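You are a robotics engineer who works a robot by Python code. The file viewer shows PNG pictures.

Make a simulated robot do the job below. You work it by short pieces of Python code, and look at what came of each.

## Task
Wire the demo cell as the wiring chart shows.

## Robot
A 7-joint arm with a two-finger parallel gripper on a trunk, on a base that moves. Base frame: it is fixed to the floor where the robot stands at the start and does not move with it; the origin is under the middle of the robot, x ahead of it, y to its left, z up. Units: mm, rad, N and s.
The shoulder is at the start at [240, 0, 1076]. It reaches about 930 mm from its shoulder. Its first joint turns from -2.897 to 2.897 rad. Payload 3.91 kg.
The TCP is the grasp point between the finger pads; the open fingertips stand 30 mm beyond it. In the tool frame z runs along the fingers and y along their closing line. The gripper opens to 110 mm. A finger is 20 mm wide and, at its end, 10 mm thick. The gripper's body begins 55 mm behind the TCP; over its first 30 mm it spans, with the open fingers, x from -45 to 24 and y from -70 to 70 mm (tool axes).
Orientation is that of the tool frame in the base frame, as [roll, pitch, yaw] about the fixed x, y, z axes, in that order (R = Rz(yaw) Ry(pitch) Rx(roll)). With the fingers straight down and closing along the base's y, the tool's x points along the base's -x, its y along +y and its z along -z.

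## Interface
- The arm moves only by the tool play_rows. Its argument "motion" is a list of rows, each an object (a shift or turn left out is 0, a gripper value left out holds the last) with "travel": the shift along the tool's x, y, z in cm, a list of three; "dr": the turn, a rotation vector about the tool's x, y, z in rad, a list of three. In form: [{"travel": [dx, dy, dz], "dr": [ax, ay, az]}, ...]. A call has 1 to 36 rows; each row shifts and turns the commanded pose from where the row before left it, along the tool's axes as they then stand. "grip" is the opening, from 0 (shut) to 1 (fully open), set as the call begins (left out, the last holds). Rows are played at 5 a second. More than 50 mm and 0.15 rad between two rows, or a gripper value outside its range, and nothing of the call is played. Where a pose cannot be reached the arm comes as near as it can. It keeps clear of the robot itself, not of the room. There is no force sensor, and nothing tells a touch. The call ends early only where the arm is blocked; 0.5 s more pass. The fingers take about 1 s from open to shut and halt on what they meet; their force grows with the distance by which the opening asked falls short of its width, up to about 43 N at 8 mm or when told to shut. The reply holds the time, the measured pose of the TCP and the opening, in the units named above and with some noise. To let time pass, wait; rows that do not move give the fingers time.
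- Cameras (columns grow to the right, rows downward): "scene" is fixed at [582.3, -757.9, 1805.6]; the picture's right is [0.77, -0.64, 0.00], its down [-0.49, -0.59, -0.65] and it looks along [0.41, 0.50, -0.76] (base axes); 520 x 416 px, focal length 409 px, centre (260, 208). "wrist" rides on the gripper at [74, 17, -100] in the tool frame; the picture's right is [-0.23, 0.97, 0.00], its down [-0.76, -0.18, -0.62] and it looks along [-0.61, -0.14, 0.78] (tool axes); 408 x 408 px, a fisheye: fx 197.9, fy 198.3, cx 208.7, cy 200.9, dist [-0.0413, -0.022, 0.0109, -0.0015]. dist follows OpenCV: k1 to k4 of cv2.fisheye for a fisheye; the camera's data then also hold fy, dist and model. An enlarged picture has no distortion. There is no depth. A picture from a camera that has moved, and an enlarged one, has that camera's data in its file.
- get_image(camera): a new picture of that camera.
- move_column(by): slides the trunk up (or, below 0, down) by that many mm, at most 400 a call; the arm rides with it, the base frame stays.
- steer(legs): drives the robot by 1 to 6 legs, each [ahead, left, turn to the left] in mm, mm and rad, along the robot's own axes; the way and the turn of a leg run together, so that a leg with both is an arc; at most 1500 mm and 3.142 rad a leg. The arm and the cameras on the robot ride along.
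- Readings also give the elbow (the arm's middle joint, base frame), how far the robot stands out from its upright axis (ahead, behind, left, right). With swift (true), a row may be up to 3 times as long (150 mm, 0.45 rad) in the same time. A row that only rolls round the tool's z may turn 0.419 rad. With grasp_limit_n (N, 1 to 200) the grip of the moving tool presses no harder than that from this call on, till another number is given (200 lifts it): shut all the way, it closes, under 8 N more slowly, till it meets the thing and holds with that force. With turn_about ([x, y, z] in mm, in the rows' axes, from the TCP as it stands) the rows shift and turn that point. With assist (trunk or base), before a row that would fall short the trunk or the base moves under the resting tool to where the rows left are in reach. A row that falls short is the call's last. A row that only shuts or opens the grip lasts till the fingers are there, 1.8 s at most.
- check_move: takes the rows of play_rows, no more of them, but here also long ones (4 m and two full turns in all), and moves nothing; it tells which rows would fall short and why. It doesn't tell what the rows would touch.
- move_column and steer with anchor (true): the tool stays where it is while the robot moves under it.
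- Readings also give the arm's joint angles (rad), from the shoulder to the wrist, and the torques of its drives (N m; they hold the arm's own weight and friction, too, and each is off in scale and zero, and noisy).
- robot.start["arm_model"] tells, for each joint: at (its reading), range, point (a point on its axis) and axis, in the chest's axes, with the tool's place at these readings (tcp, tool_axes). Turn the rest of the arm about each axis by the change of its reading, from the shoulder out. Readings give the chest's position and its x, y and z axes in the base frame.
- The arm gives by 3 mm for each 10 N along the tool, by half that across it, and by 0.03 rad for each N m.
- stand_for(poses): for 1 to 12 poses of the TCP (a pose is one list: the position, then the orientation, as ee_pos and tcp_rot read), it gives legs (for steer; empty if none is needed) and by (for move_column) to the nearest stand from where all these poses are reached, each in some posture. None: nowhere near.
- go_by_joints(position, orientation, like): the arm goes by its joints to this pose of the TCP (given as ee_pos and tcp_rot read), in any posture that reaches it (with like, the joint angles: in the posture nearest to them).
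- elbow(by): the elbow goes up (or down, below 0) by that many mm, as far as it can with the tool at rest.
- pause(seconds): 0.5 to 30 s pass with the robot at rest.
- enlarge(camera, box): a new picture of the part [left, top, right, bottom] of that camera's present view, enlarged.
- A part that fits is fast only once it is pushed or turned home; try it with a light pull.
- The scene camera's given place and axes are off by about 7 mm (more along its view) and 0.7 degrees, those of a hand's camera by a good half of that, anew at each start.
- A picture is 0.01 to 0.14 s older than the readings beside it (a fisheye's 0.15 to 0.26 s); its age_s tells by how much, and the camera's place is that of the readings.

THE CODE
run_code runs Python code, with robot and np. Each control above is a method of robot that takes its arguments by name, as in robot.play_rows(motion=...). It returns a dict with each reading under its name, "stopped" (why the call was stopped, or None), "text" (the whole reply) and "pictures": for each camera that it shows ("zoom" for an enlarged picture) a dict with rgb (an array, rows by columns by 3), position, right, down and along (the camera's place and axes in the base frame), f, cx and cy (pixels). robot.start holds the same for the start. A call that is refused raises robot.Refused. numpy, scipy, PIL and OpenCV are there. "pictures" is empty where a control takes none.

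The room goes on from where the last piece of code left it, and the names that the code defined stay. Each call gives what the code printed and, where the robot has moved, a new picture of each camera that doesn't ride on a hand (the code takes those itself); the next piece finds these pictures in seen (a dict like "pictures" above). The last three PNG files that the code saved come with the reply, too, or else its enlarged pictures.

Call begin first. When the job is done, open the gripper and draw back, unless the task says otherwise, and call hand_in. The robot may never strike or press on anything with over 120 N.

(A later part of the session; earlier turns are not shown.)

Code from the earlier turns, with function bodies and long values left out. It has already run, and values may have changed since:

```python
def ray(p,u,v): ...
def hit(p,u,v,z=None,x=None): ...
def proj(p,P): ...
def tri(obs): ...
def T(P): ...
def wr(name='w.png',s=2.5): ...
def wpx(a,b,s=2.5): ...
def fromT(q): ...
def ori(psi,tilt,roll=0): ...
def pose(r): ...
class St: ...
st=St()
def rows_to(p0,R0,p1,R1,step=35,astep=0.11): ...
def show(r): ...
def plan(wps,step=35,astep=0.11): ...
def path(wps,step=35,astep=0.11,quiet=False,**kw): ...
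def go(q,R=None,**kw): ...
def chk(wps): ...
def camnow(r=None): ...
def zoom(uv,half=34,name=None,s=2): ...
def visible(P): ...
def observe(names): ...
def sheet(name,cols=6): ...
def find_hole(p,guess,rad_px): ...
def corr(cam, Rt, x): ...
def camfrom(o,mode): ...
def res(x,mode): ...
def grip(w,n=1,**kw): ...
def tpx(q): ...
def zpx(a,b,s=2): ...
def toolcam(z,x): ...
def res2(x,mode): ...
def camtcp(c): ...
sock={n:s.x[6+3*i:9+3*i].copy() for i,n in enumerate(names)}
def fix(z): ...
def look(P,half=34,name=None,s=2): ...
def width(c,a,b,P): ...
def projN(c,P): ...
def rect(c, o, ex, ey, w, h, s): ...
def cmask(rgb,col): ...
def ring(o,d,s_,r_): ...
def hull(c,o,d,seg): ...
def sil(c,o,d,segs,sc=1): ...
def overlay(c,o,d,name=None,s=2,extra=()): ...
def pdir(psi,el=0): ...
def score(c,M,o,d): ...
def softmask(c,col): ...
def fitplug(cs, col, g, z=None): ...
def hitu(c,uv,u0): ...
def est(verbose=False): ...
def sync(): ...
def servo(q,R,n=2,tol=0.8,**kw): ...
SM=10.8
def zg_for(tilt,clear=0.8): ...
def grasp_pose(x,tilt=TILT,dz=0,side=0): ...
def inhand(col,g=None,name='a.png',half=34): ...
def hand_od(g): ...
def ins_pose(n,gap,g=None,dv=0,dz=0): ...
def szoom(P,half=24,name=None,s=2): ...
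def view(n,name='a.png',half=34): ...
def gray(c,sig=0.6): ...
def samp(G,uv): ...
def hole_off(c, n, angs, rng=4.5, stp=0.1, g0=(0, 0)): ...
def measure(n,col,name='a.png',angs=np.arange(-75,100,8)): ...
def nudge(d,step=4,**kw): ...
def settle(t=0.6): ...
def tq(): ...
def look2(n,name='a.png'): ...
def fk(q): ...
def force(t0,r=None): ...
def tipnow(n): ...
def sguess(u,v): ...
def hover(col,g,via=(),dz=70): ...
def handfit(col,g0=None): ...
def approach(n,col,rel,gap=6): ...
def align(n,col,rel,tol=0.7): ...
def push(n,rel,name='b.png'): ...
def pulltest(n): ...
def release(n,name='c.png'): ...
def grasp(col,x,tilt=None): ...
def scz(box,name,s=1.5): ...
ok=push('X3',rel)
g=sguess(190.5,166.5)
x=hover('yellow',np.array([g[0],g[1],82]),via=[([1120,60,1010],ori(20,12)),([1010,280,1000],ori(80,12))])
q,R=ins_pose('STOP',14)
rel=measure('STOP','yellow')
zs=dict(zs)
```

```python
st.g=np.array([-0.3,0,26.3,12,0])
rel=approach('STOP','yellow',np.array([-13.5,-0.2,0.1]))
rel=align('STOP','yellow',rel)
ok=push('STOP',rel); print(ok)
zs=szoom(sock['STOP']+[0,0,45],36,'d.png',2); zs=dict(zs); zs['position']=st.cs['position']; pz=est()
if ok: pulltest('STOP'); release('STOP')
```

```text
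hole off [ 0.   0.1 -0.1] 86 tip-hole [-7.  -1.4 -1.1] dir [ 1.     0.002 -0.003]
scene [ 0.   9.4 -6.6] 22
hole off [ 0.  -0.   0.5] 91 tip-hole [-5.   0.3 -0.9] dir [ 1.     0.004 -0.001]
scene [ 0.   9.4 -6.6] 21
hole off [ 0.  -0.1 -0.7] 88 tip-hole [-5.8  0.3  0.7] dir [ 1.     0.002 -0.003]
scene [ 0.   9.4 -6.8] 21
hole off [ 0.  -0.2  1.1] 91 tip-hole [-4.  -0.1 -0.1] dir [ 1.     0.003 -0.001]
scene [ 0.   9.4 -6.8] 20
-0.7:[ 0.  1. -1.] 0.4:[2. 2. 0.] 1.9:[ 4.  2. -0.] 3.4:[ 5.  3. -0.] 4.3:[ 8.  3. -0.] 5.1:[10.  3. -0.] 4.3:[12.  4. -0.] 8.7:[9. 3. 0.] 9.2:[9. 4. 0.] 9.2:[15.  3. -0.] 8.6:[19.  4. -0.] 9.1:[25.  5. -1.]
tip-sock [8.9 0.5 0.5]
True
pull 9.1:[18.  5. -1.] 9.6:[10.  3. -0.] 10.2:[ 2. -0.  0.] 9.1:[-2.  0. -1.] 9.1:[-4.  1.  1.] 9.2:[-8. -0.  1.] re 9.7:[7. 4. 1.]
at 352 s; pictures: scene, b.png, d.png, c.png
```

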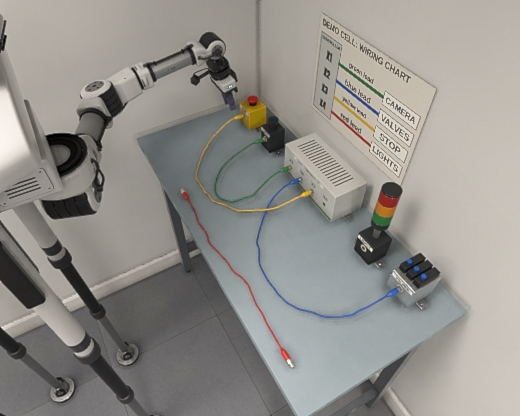

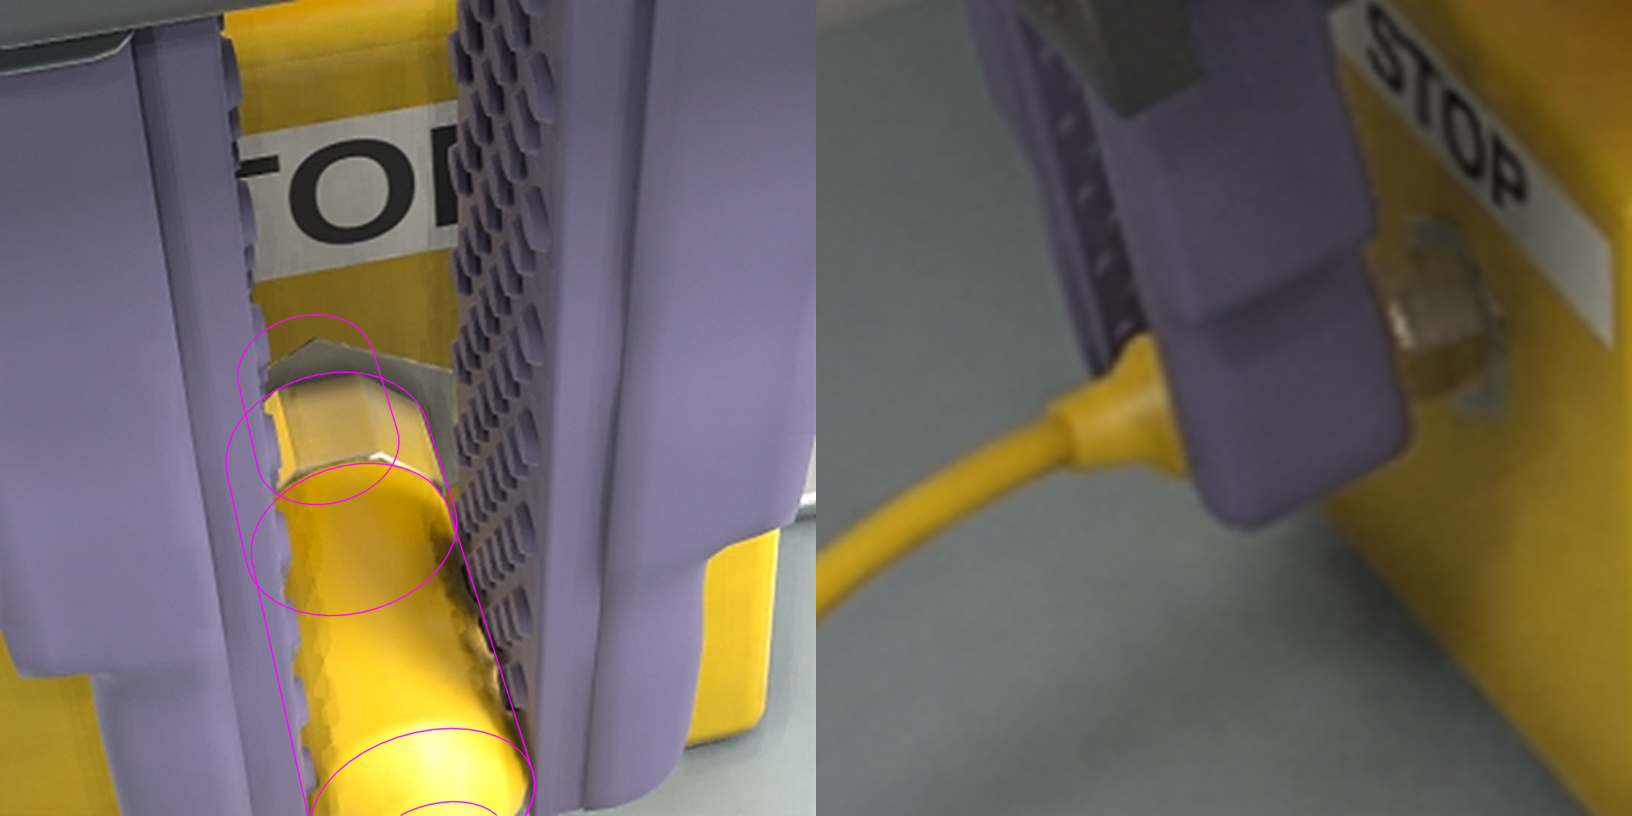

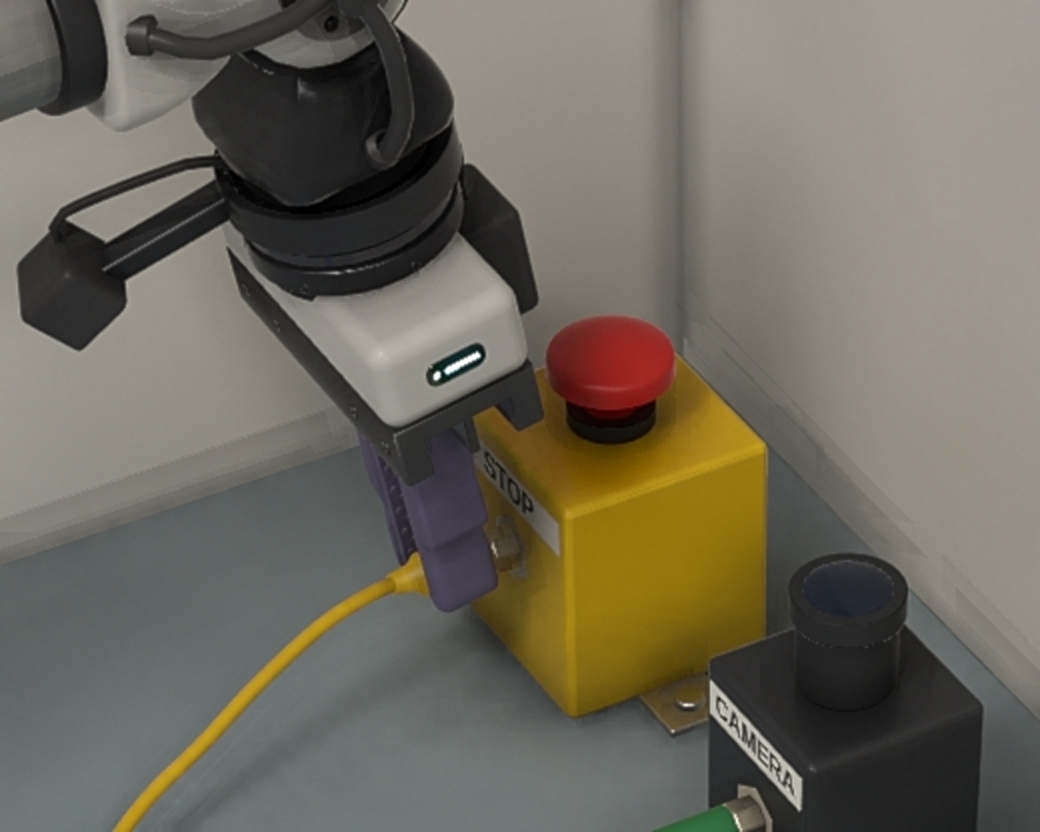

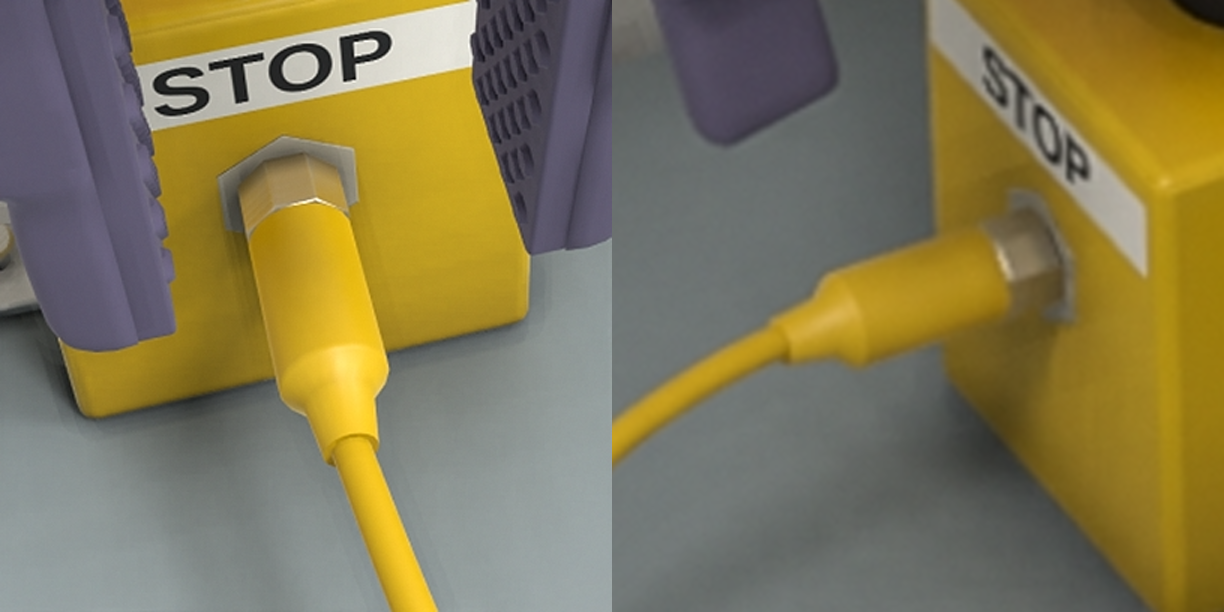

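```python
def hitv(c,uv,v0):
    d=T(ray(c,*uv)); o=T(c['position']); return o+d*(v0-o[1])/d[1]
for yv in (-10,-20,-30):
    for px in ((538,300),(518,215)):
        P=hitv(zs,(px[0]/2,px[1]/2),435+yv); print(yv,(P-sock['STOP']).round(1),(pz[1].T@(fromT(P)-pz[0])).round(1),end=' | ')
    print()
grip(110)
path([([1120,400,1020],None),([1080,-100,1040],ori(0,20)),([1100,-150,1020],ori(-35,45))]); settle(); sync()
W=wr('a.png'); Wc=fix(W)
zt_=scz([345,175,445,275],'b.png',2)
```

```text
-10 [  6.9 -10.4  95.8] [-46.2 -10.8 -61.1] | -10 [  1.1 -10.4 126.8] [-46.1 -11.  -92.6] | 
-20 [  1.7 -20.4 103.5] [-42.5 -20.9 -69.4] | -20 [ -4.  -20.4 134.1] [ -42.4  -21.1 -100.6] | 
-30 [ -3.5 -30.4 111.1] [-38.8 -30.9 -77.8] | -30 [ -9.1 -30.4 141.5] [ -38.7  -31.1 -108.7] | 
t=358.5 T [1099.3 -151.2 1019.8] err [-0.7 -1.2 -0.2] rerr [ 0.002 -0.005 -0.001] g 109.9 elb [ 931.  287. 1136.] q [-0.78  1.52  1.52  2.31 -0.91 -1.19 -1.03]
at 359 s; pictures: scene, a.png, b.png
```

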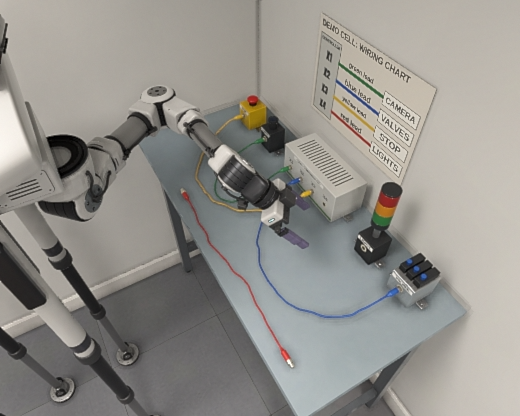

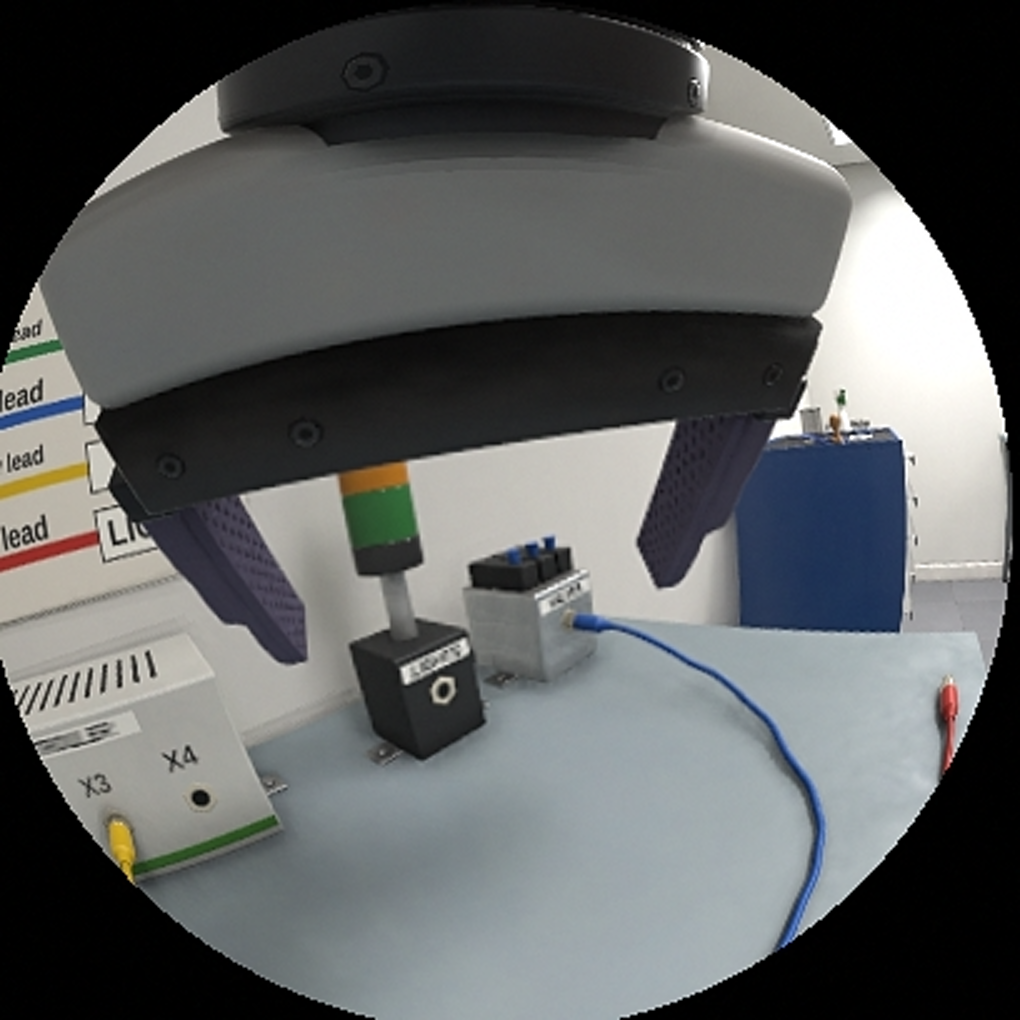

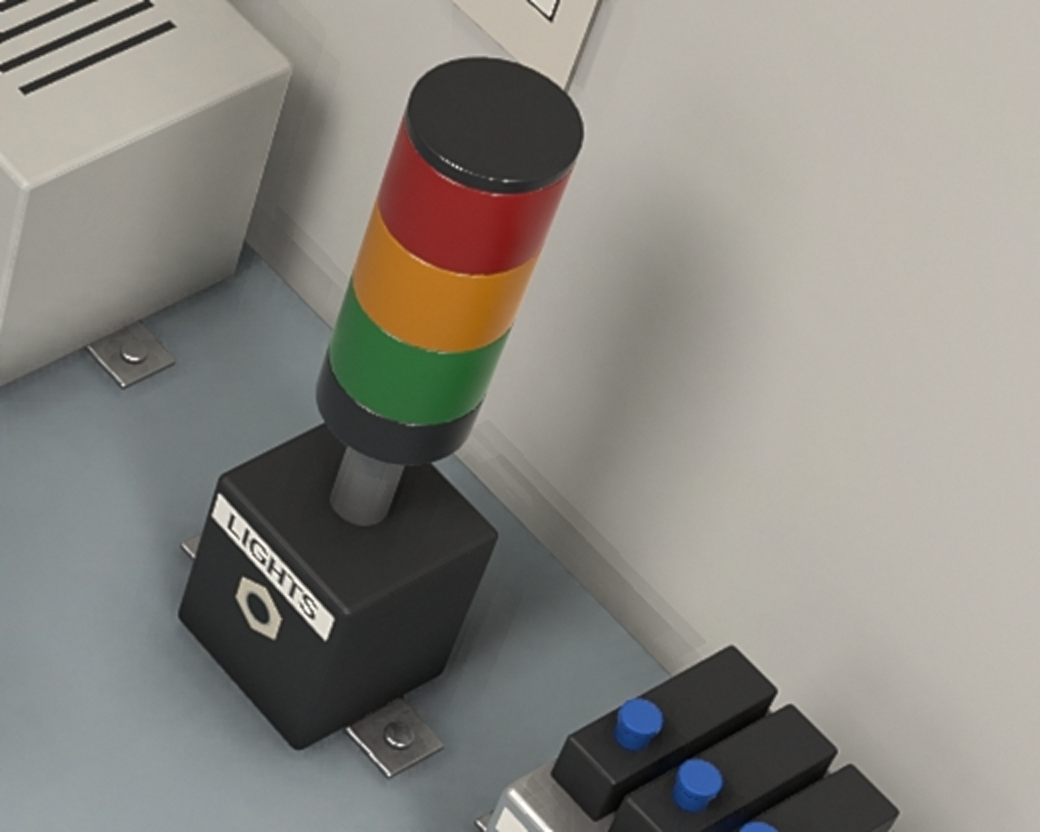

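```python
# tower: silhouette rays in the wrist picture, axis assumed above the socket's v
for nm,(l,r_) in dict(low=((355,550),(420,540)),up=((341,492),(409,484))).items():
    a=ray(Wc,*wpx(*l)); b=ray(Wc,*wpx(*r_)); m=(a+b)/np.linalg.norm(a+b); o=T(Wc['position']); d=T(m); t=(sock['LIGHTS'][1]-o[1])/d[1]
    print(nm,(o+t*d-sock['LIGHTS']).round(1),'radius',t*np.sin(np.arccos(a@b)/2))
cs=dict(zt_); off,sc=hole_off(cs,'LIGHTS',np.arange(0,360,10),rng=14,stp=0.2); cs['position']=cs['position']-fromT(off); print(off,sc)
for nm,(l,r_) in dict(low=((322,368),(478,412)),top=((408,100),(582,145))).items():
    a=ray(cs,l[0]/2,l[1]/2); b=ray(cs,r_[0]/2,r_[1]/2); m=(a+b)/np.linalg.norm(a+b); o=T(cs['position']); d=T(m); t=(sock['LIGHTS'][1]-o[1])/d[1]
    print(nm,(o+t*d-sock['LIGHTS']).round(1),'radius',t*np.sin(np.arccos(a@b)/2))
for tl in (12,16,18):
    a=np.radians(tl); print(tl,[round(-x_*np.cos(a)+(z_-zg_for(tl))*np.sin(a)-(32.3-SM),1) for x_,z_ in ((-45,-55),(-45,-62),(-45,-95))])
```

```text
low [28.   0.  99.7] radius 22.22346312021146
up [ 30.3   0.  138.5] radius 23.042936678874483
[ 0.   2.2 -4.8] 67.56022
low [31.7  0.  95.2] radius 23.898731421058176
top [ 30.8   0.  216.4] radius 24.10550298506486
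12 [np.float64(5.7), np.float64(4.3), np.float64(-2.6)]
16 [np.float64(-0.7), np.float64(-2.6), np.float64(-11.7)]
18 [np.float64(-4.0), np.float64(-6.1), np.float64(-16.3)]
at 359 s; pictures: none, as the robot has not moved
```

```python
g=sguess(186.5,195.5); print(g); grip(32)
q,R=grasp_pose(np.array([g[0],g[1],90]),dz=70)
chk([([1060,0,1020],ori(20,12)),([960,200,1000],ori(85,12)),(q,R),(q-[0,0,70],R)])
x=hover('red',np.array([g[0],g[1],90]),via=[([1060,0,1020],ori(20,12)),([960,200,1000],ori(85,12))])
```

```text
[929.819 213.49  852.   ]
every row is in reach
t=365.7 T [929.9 205.  952.6] err [ 0.1 -2.3 -0.6] rerr [ 0.005 -0.004 -0.   ] g 32.5 elb [ 680.  420. 1172.] q [-1.59  1.64  1.58  2.5  -1.47 -1.68 -2.47] 
fit [928.126 211.542  90.292]
servo err [-1.2  0.1  0.7] [-0.002  0.002  0.003]
fit [928.788 210.437  90.396]
at 369 s; pictures: scene, a.png
```

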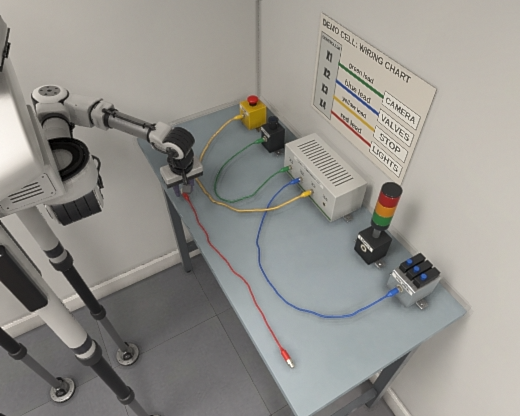

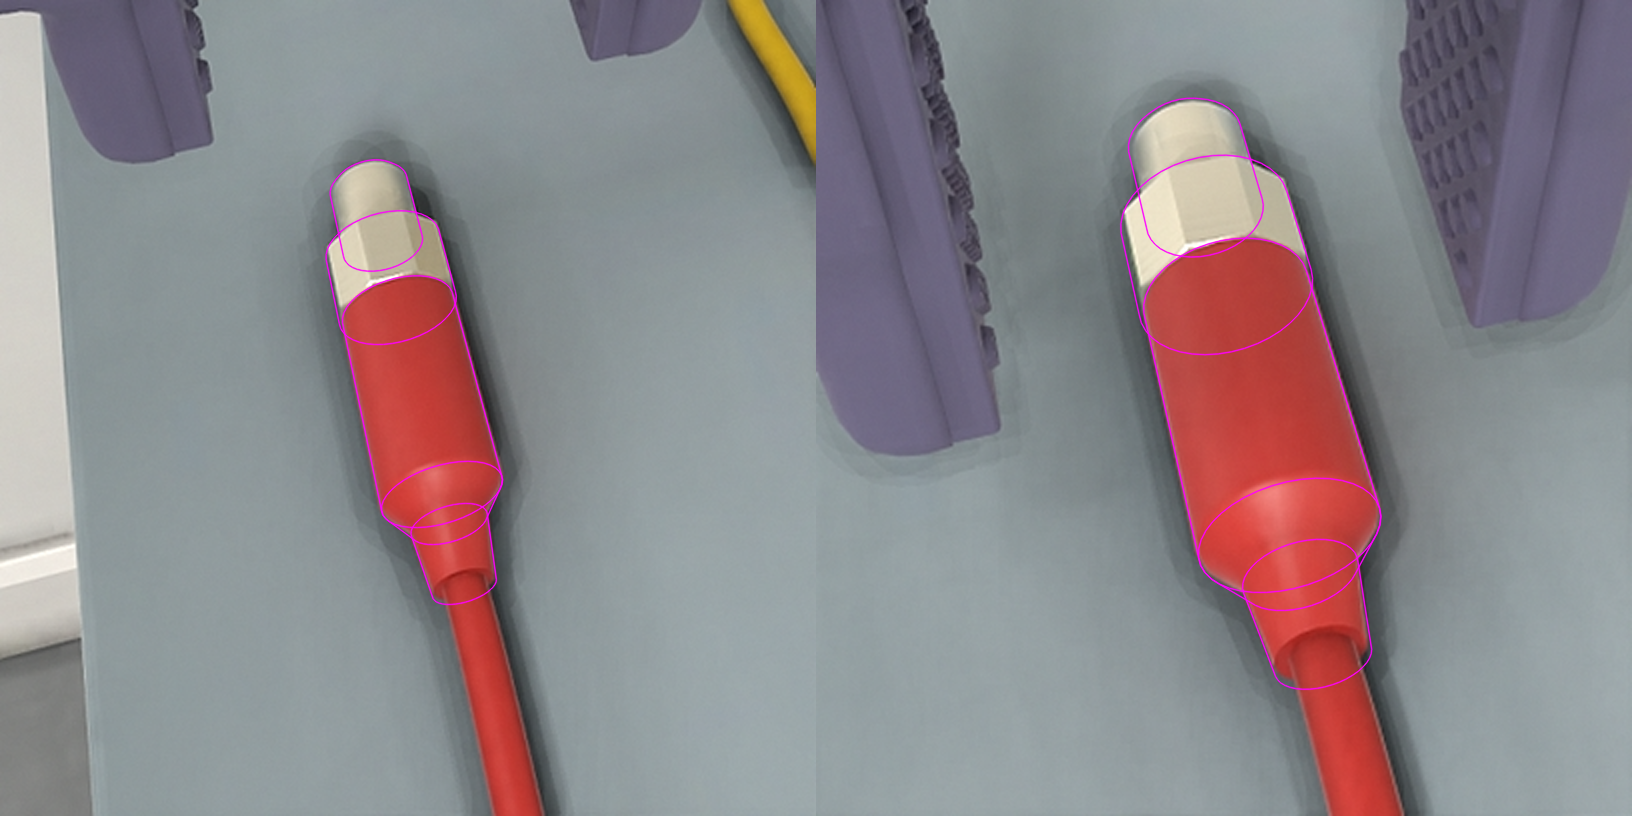

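```python
grasp('red',x)
path([([945,160,1030],None),([1080,60,1050],ori(60,12)),([1180,-45,1005],ori(30,12))],step=20,astep=0.1); settle()
scz([200,170,400,390],'c.png')
q,R=ins_pose('X4',14)
path([(q+[-10,0,25],ori(10,12)),(q+[-3,0,3],R)],step=12,astep=0.08)
servo(q,R,step=12); settle(); rel=measure('X4','red')
```

```text
in tool before closing [ 0.  -0.2 24.6] [930.201 209.042  90.378]
width 12.2
g [-0.3  0.  25.2 12.   0. ]
t=379.5 T [1180.6  -45.6 1004.2] err [ 0.6 -0.6 -0.8] rerr [-0.005 -0.004  0.   ] g 12.2 elb [ 956.  244. 1207.] q [-0.64  1.77  1.56  1.76 -1.55 -1.55 -1.65] 
t=382.3 T [1207.2  -56.2  922.2] err [ 1.6 -1.6 -0.7] rerr [-0.002 -0.002  0.002] g 12.2 elb [ 964.  245. 1156.] q [-0.62  1.62  1.66  1.71 -1.42 -1.37 -1.12] 
servo err [ 0.1 -0.2  0.1] [-0.003 -0.003  0.003]
hole off [ 0.  -0.8 -1.3] 91 tip-hole [-14.5   0.8   1. ] dir [1.    0.008 0.004]
scene [ 0.   4.2 -5.2] 30
at 384 s; pictures: scene, b.png, c.png, a.png
```

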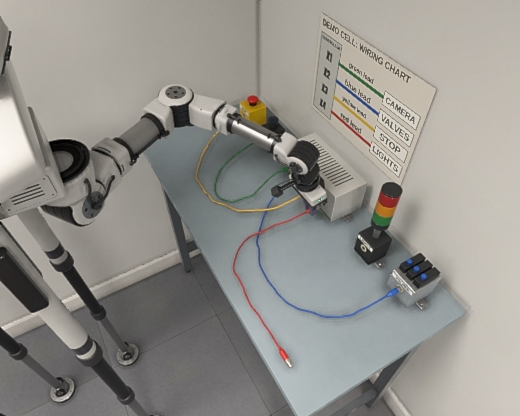

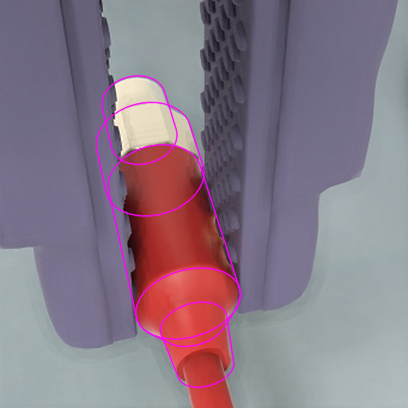

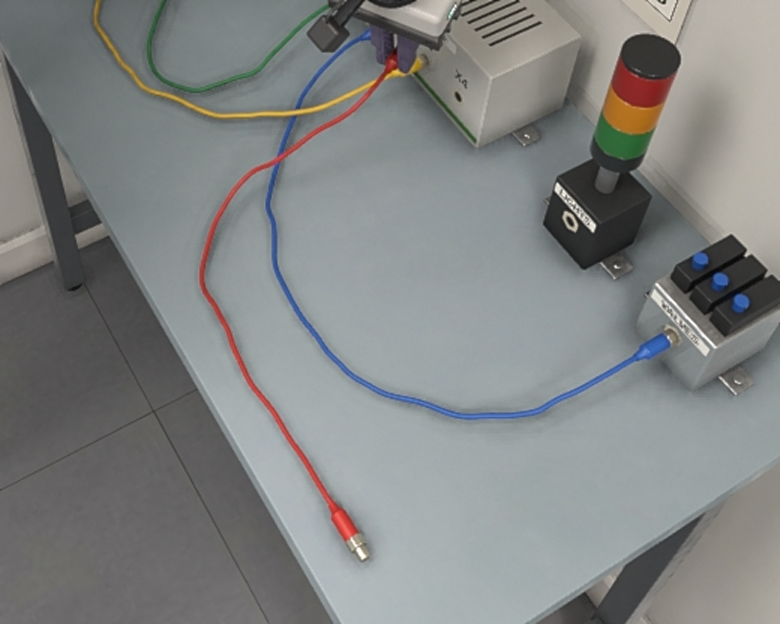

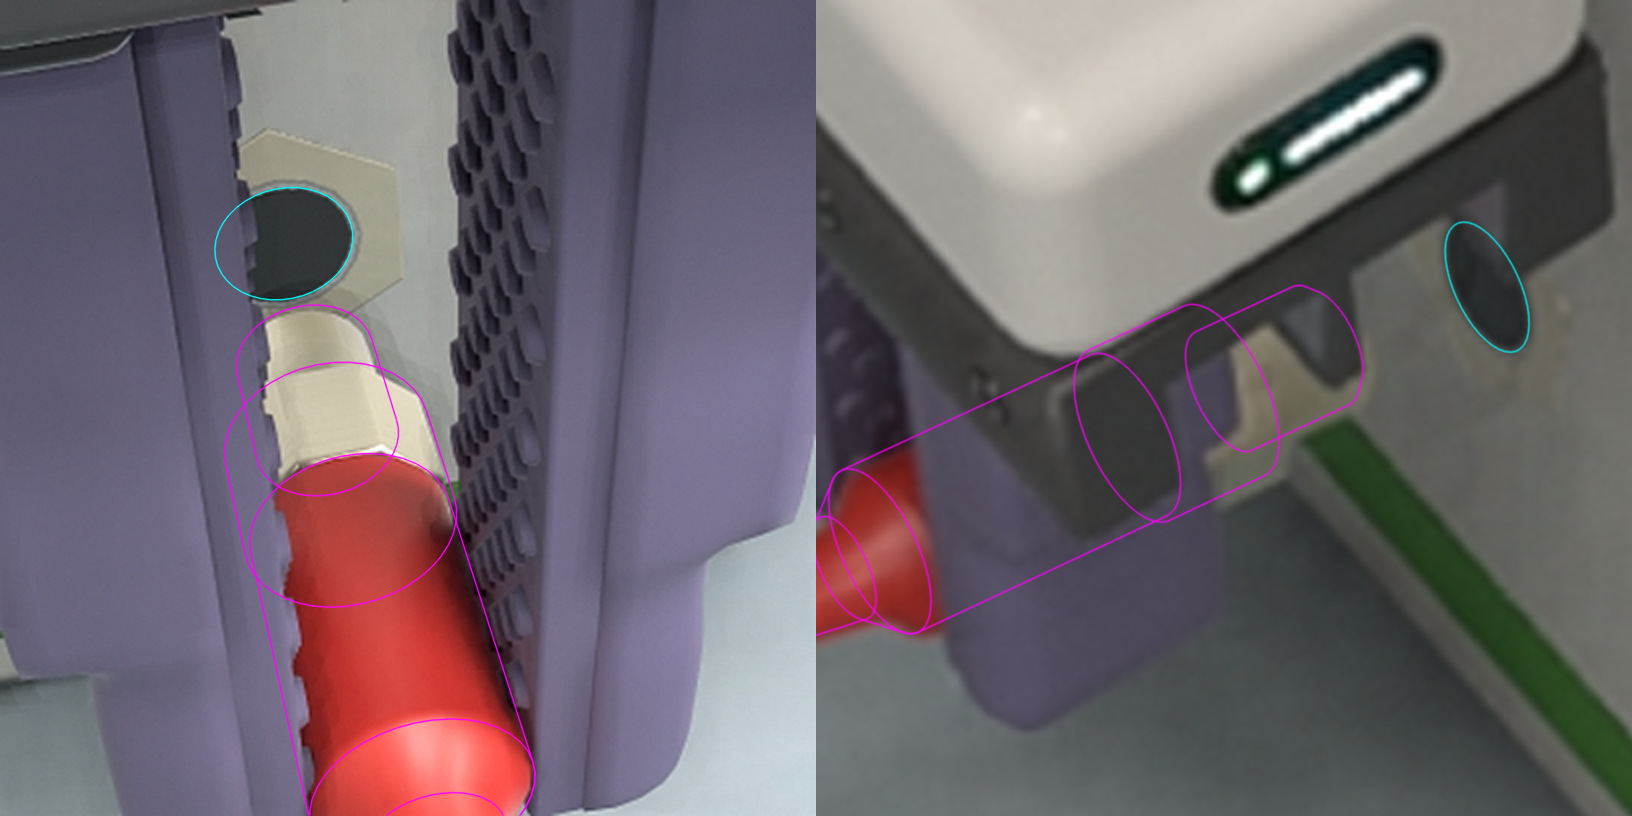

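```python
st.g=np.array([-0.4,0,25.7,12,0])
rel=approach('X4','red',np.array([-14.2,0.5,0.3]))
rel=align('X4','red',rel,tol=0.85)
ok=push('X4',rel); print(ok)
if ok: pulltest('X4'); release('X4')
```

```text
hole off [ 0.  -1.1 -0.9] 91 tip-hole [-6.   0.3 -0. ] dir [1.    0.008 0.004]
scene [ 0.   3.6 -5. ] 24
1.2:[ 1.  2. -1.] 1.8:[ 2.  1. -0.] 3.0:[ 4.  1. -0.] 4.5:[ 6.  0. -0.] 5.0:[ 9.  0. -2.] 5.8:[12. -1. -2.] 8.4:[ 9.  0. -2.] 10.5:[ 9.  1. -2.] 10.4:[12.  0. -2.] 10.8:[18. -1. -4.] 9.8:[24. -2. -4.]
tip-sock [10.1 -0.7 -0.2]
True
pull 9.4:[15. -1. -3.] 9.6:[ 7.  1. -3.] 9.6:[ 3.  0. -2.] 9.7:[-1.  2. -3.] 9.7:[-5.  2. -2.] re 9.9:[12. -1. -4.]
at 409 s; pictures: scene, a.png, b.png, c.png
```

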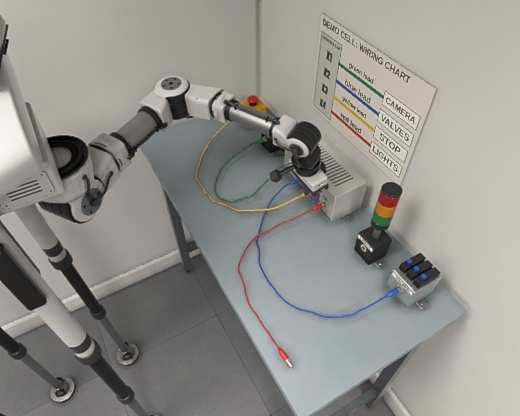

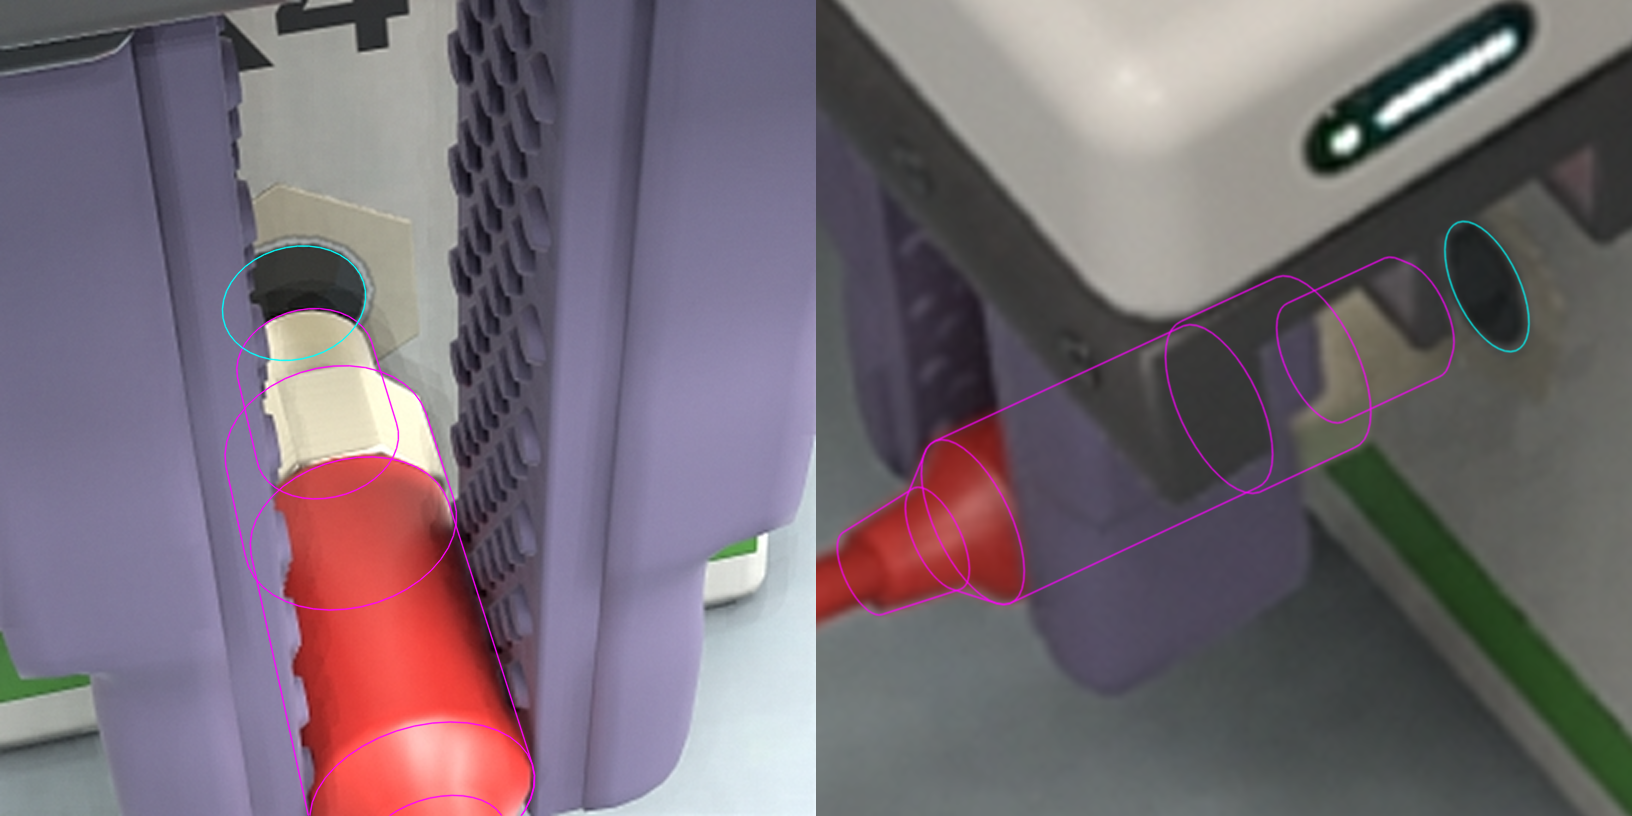

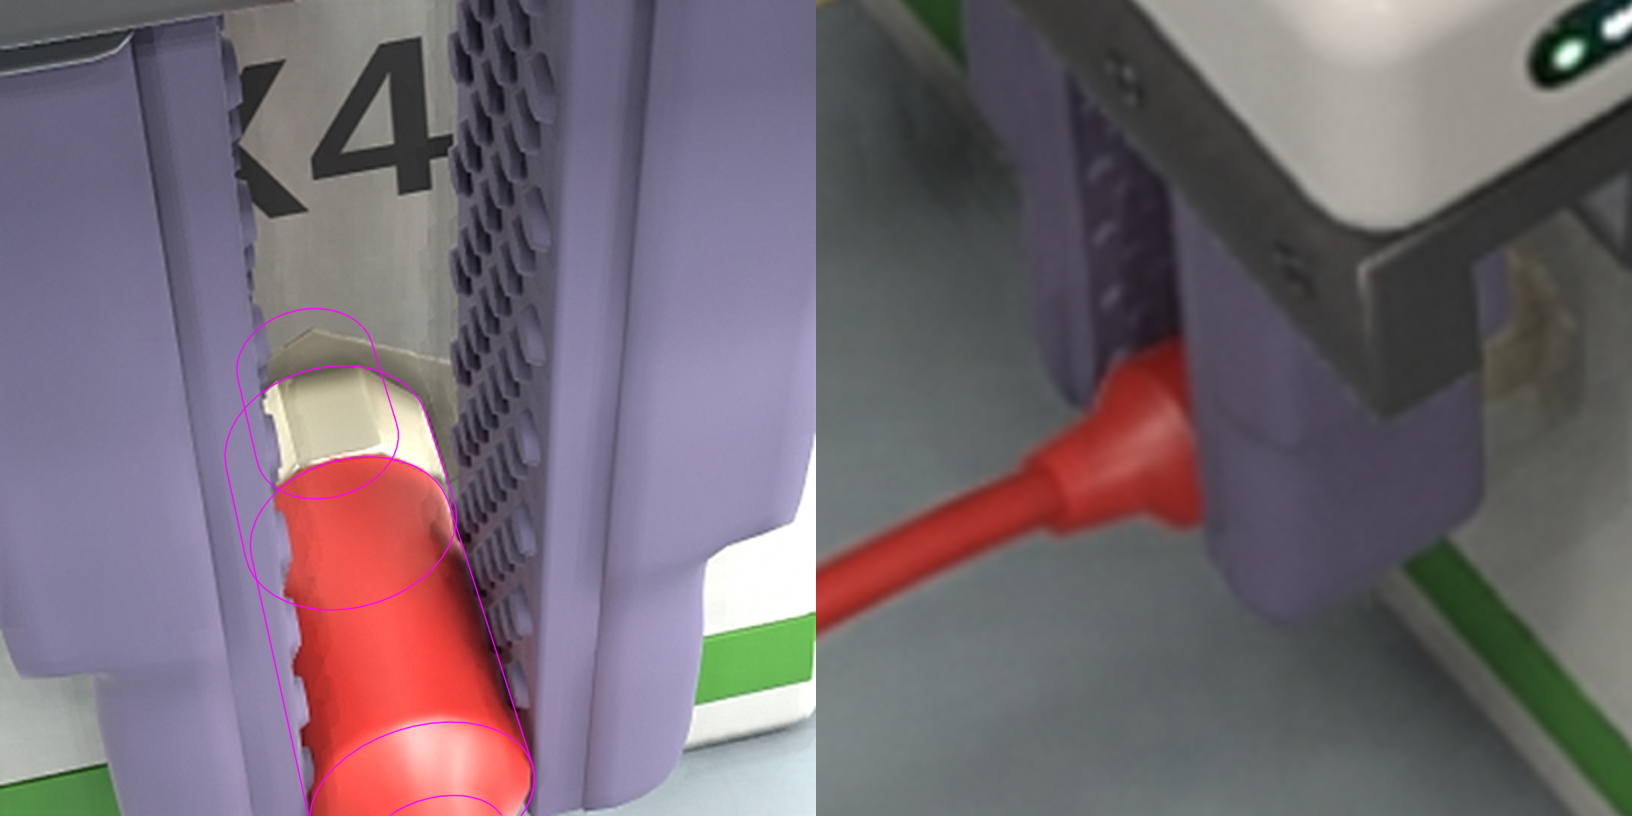

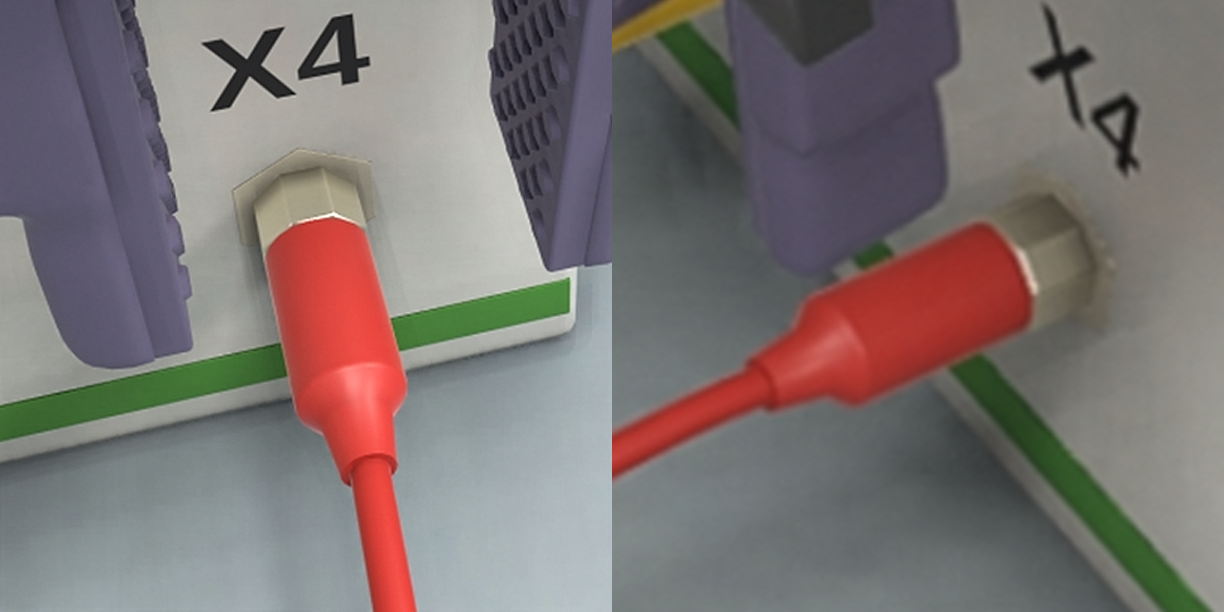

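```python
TILT=18
grasp_pose.__defaults__=(18,0,0)
g=sguess(284.5,356)+[0,4,0]; print(g); grip(34)
x=hover('red',np.array([g[0],g[1],-87]),via=[([1100,-120,1000],ori(-20,15))])
```

```text
[ 931.604 -364.834  852.   ]
t=412.7 T [ 931.6 -359.1  953.8] err [ 0.5 -3.3  0.4] rerr [-0.001 -0.005  0.002] g 34.4 elb [1015.   57. 1145.] q [-0.08  1.6   1.56  1.99 -1.47 -1.28 -0.41] 
fit [ 933.426 -365.519  -86.112]
servo err [ 0.1  0.5 -0.8] [ 0.002  0.001 -0.002]
fit [ 932.769 -364.631  -86.256]
at 415 s; pictures: scene, a.png
```

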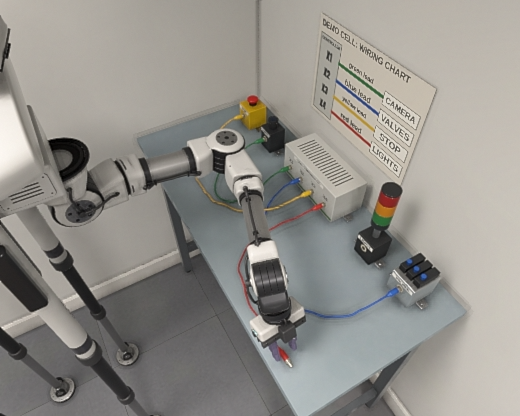

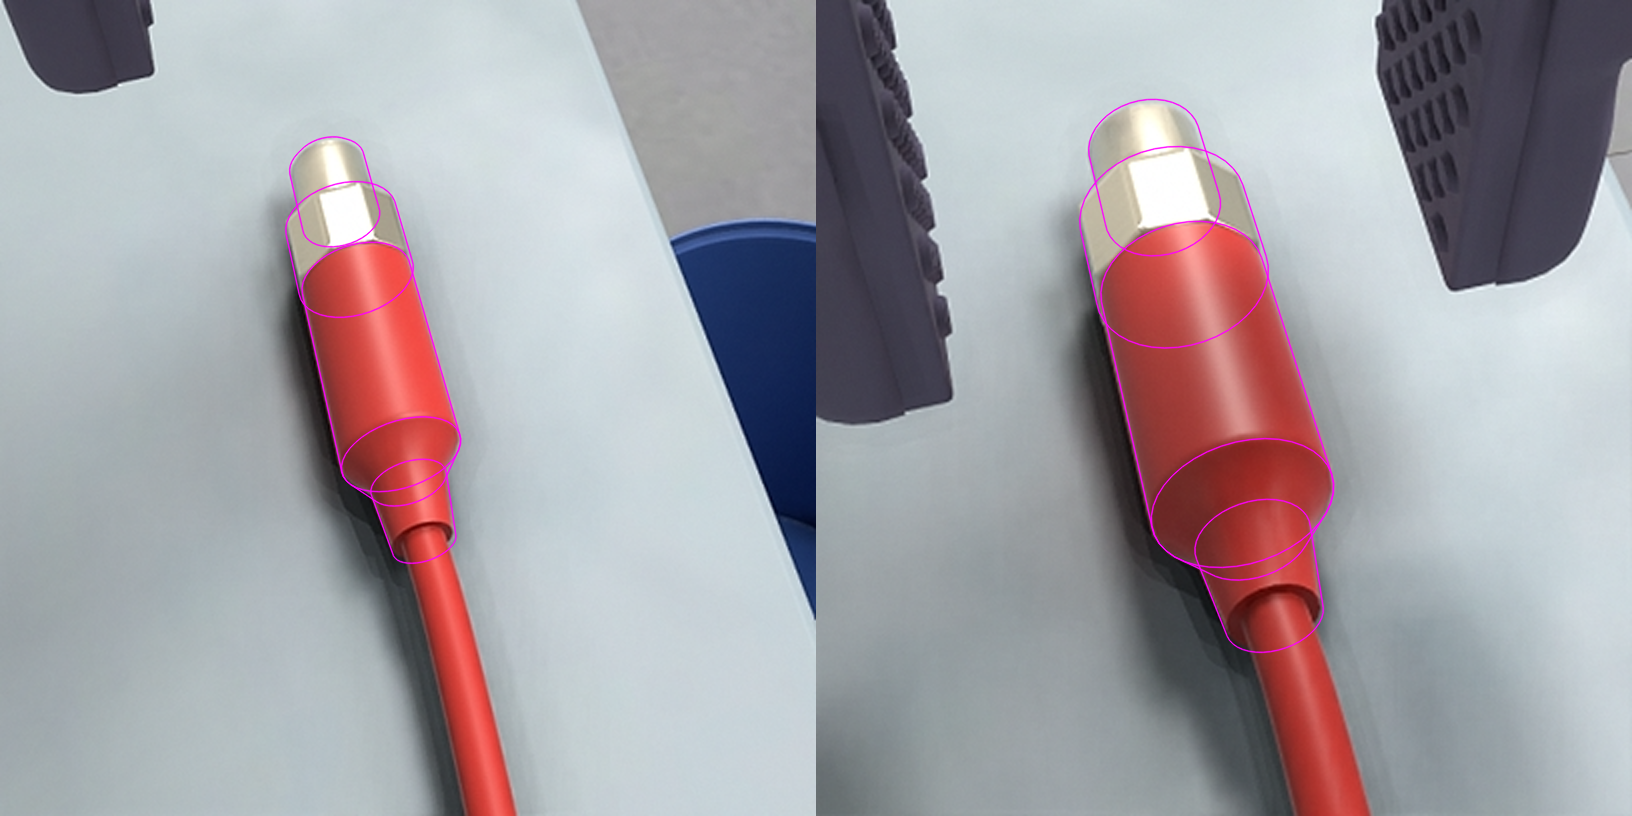

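```python
zg_for.__defaults__=(0.2,)
grasp('red',x,18)
q,R=ins_pose('LIGHTS',14)
path([([950,-340,1020],ori(-75,18)),([1060,-290,1040],ori(-35,18)),([1160,-245,990],ori(-5,18)),(q+[-15,0,10],R)],step=20,astep=0.1)
servo(q,R,step=10); settle(); rel=measure('LIGHTS','red')
scz([300,170,450,290],'c.png')
```

```text
in tool before closing [ 0.4  1.1 25.6] [ 932.047 -364.062  -85.747]
width 12.4
g [ 0.3  0.  25.9 18.   0. ]
t=426.6 T [1194.8 -236.1  928.4] err [ 1.9 -1.4 -1.9] rerr [-0.002 -0.003 -0.005] g 12.4 elb [1012.  106. 1146.] q [-0.22  1.59  1.63  1.55 -1.28 -1.44 -1.36] 
servo err [ 0.1  0.3 -1. ] [0.002 0.002 0.005]
hole off [ 0.  -0.4  0.3] 91 tip-hole [-14.3   0.7  -1. ] dir [ 1.     0.011 -0.003]
scene [  0.    2.4 -12.2] 19
at 429 s; pictures: scene, b.png, a.png, c.png
```

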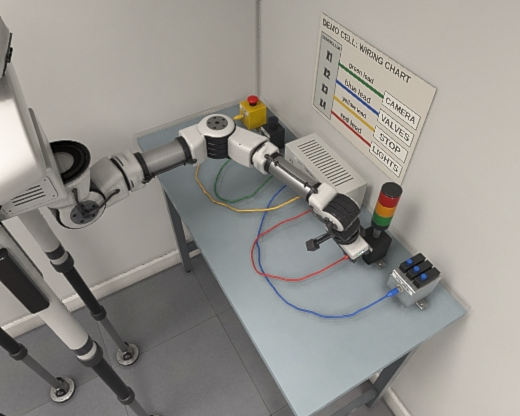

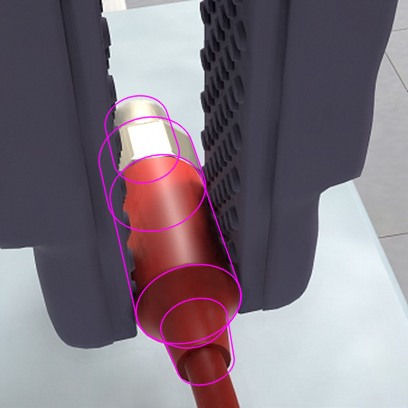

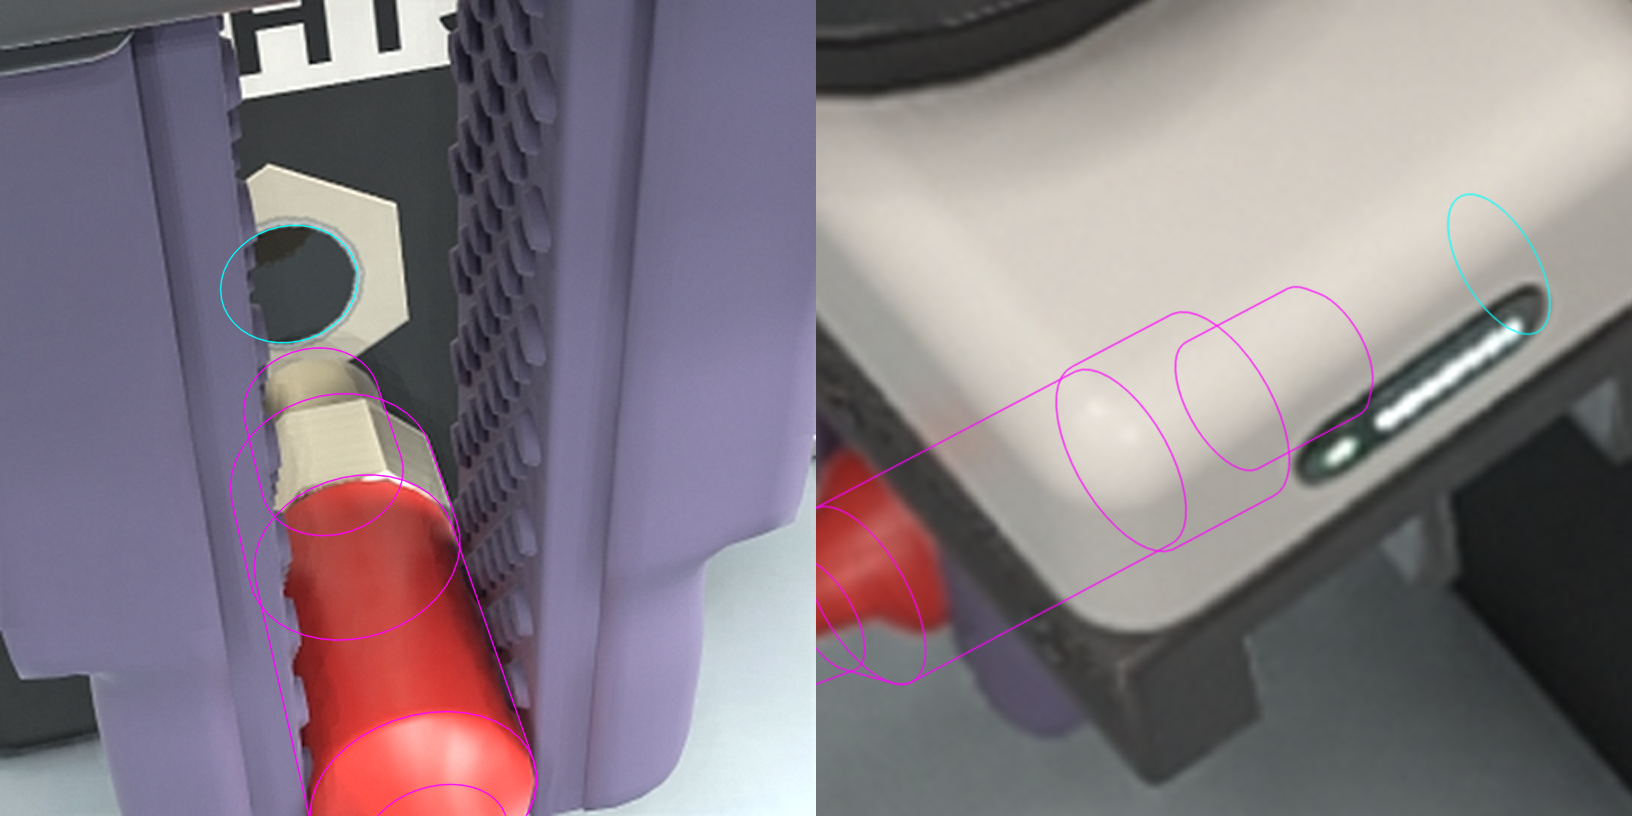

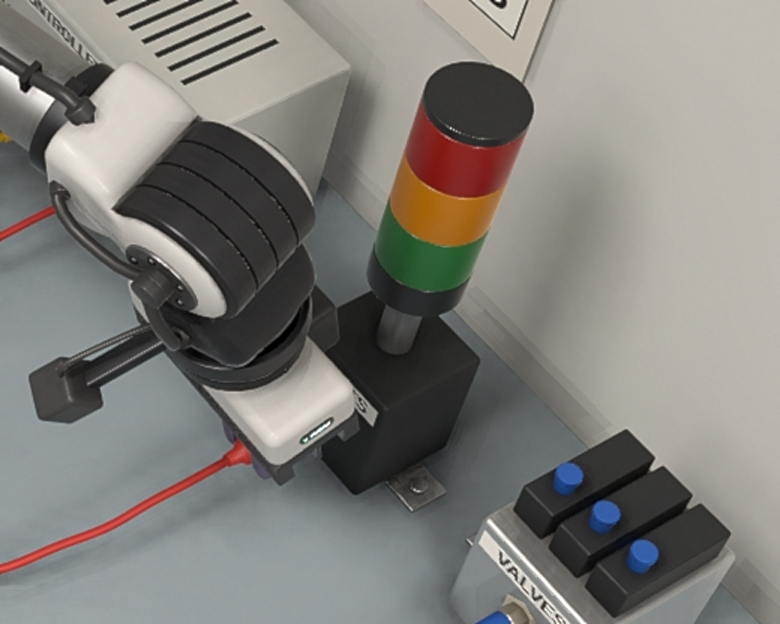

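```python
st.g=np.array([0.3,0,26.3,19.0,0])
q,R=ins_pose('LIGHTS',12); sync(); servo(q,R,n=1,step=10); settle(); rel=measure('LIGHTS','red',name='b.png')
rel=approach('LIGHTS','red',rel*[1,0.8,0.8])
```

```text
servo err [-1.9 -0.9  1. ] [-0.003  0.    -0.004]
hole off [ 0.  -1.  -0.2] 74 tip-hole [-14.2  -0.7   1.7] dir [ 1.     0.003 -0.   ]
scene [  0.  -14.    7.4] 20
hole off [ 0.  -0.  -1.1] 82 tip-hole [-6.3  0.4  1.1] dir [1.    0.002 0.001]
scene [  0.  -10.8  -9.6] 21
at 432 s; pictures: scene, b.png, a.png
```

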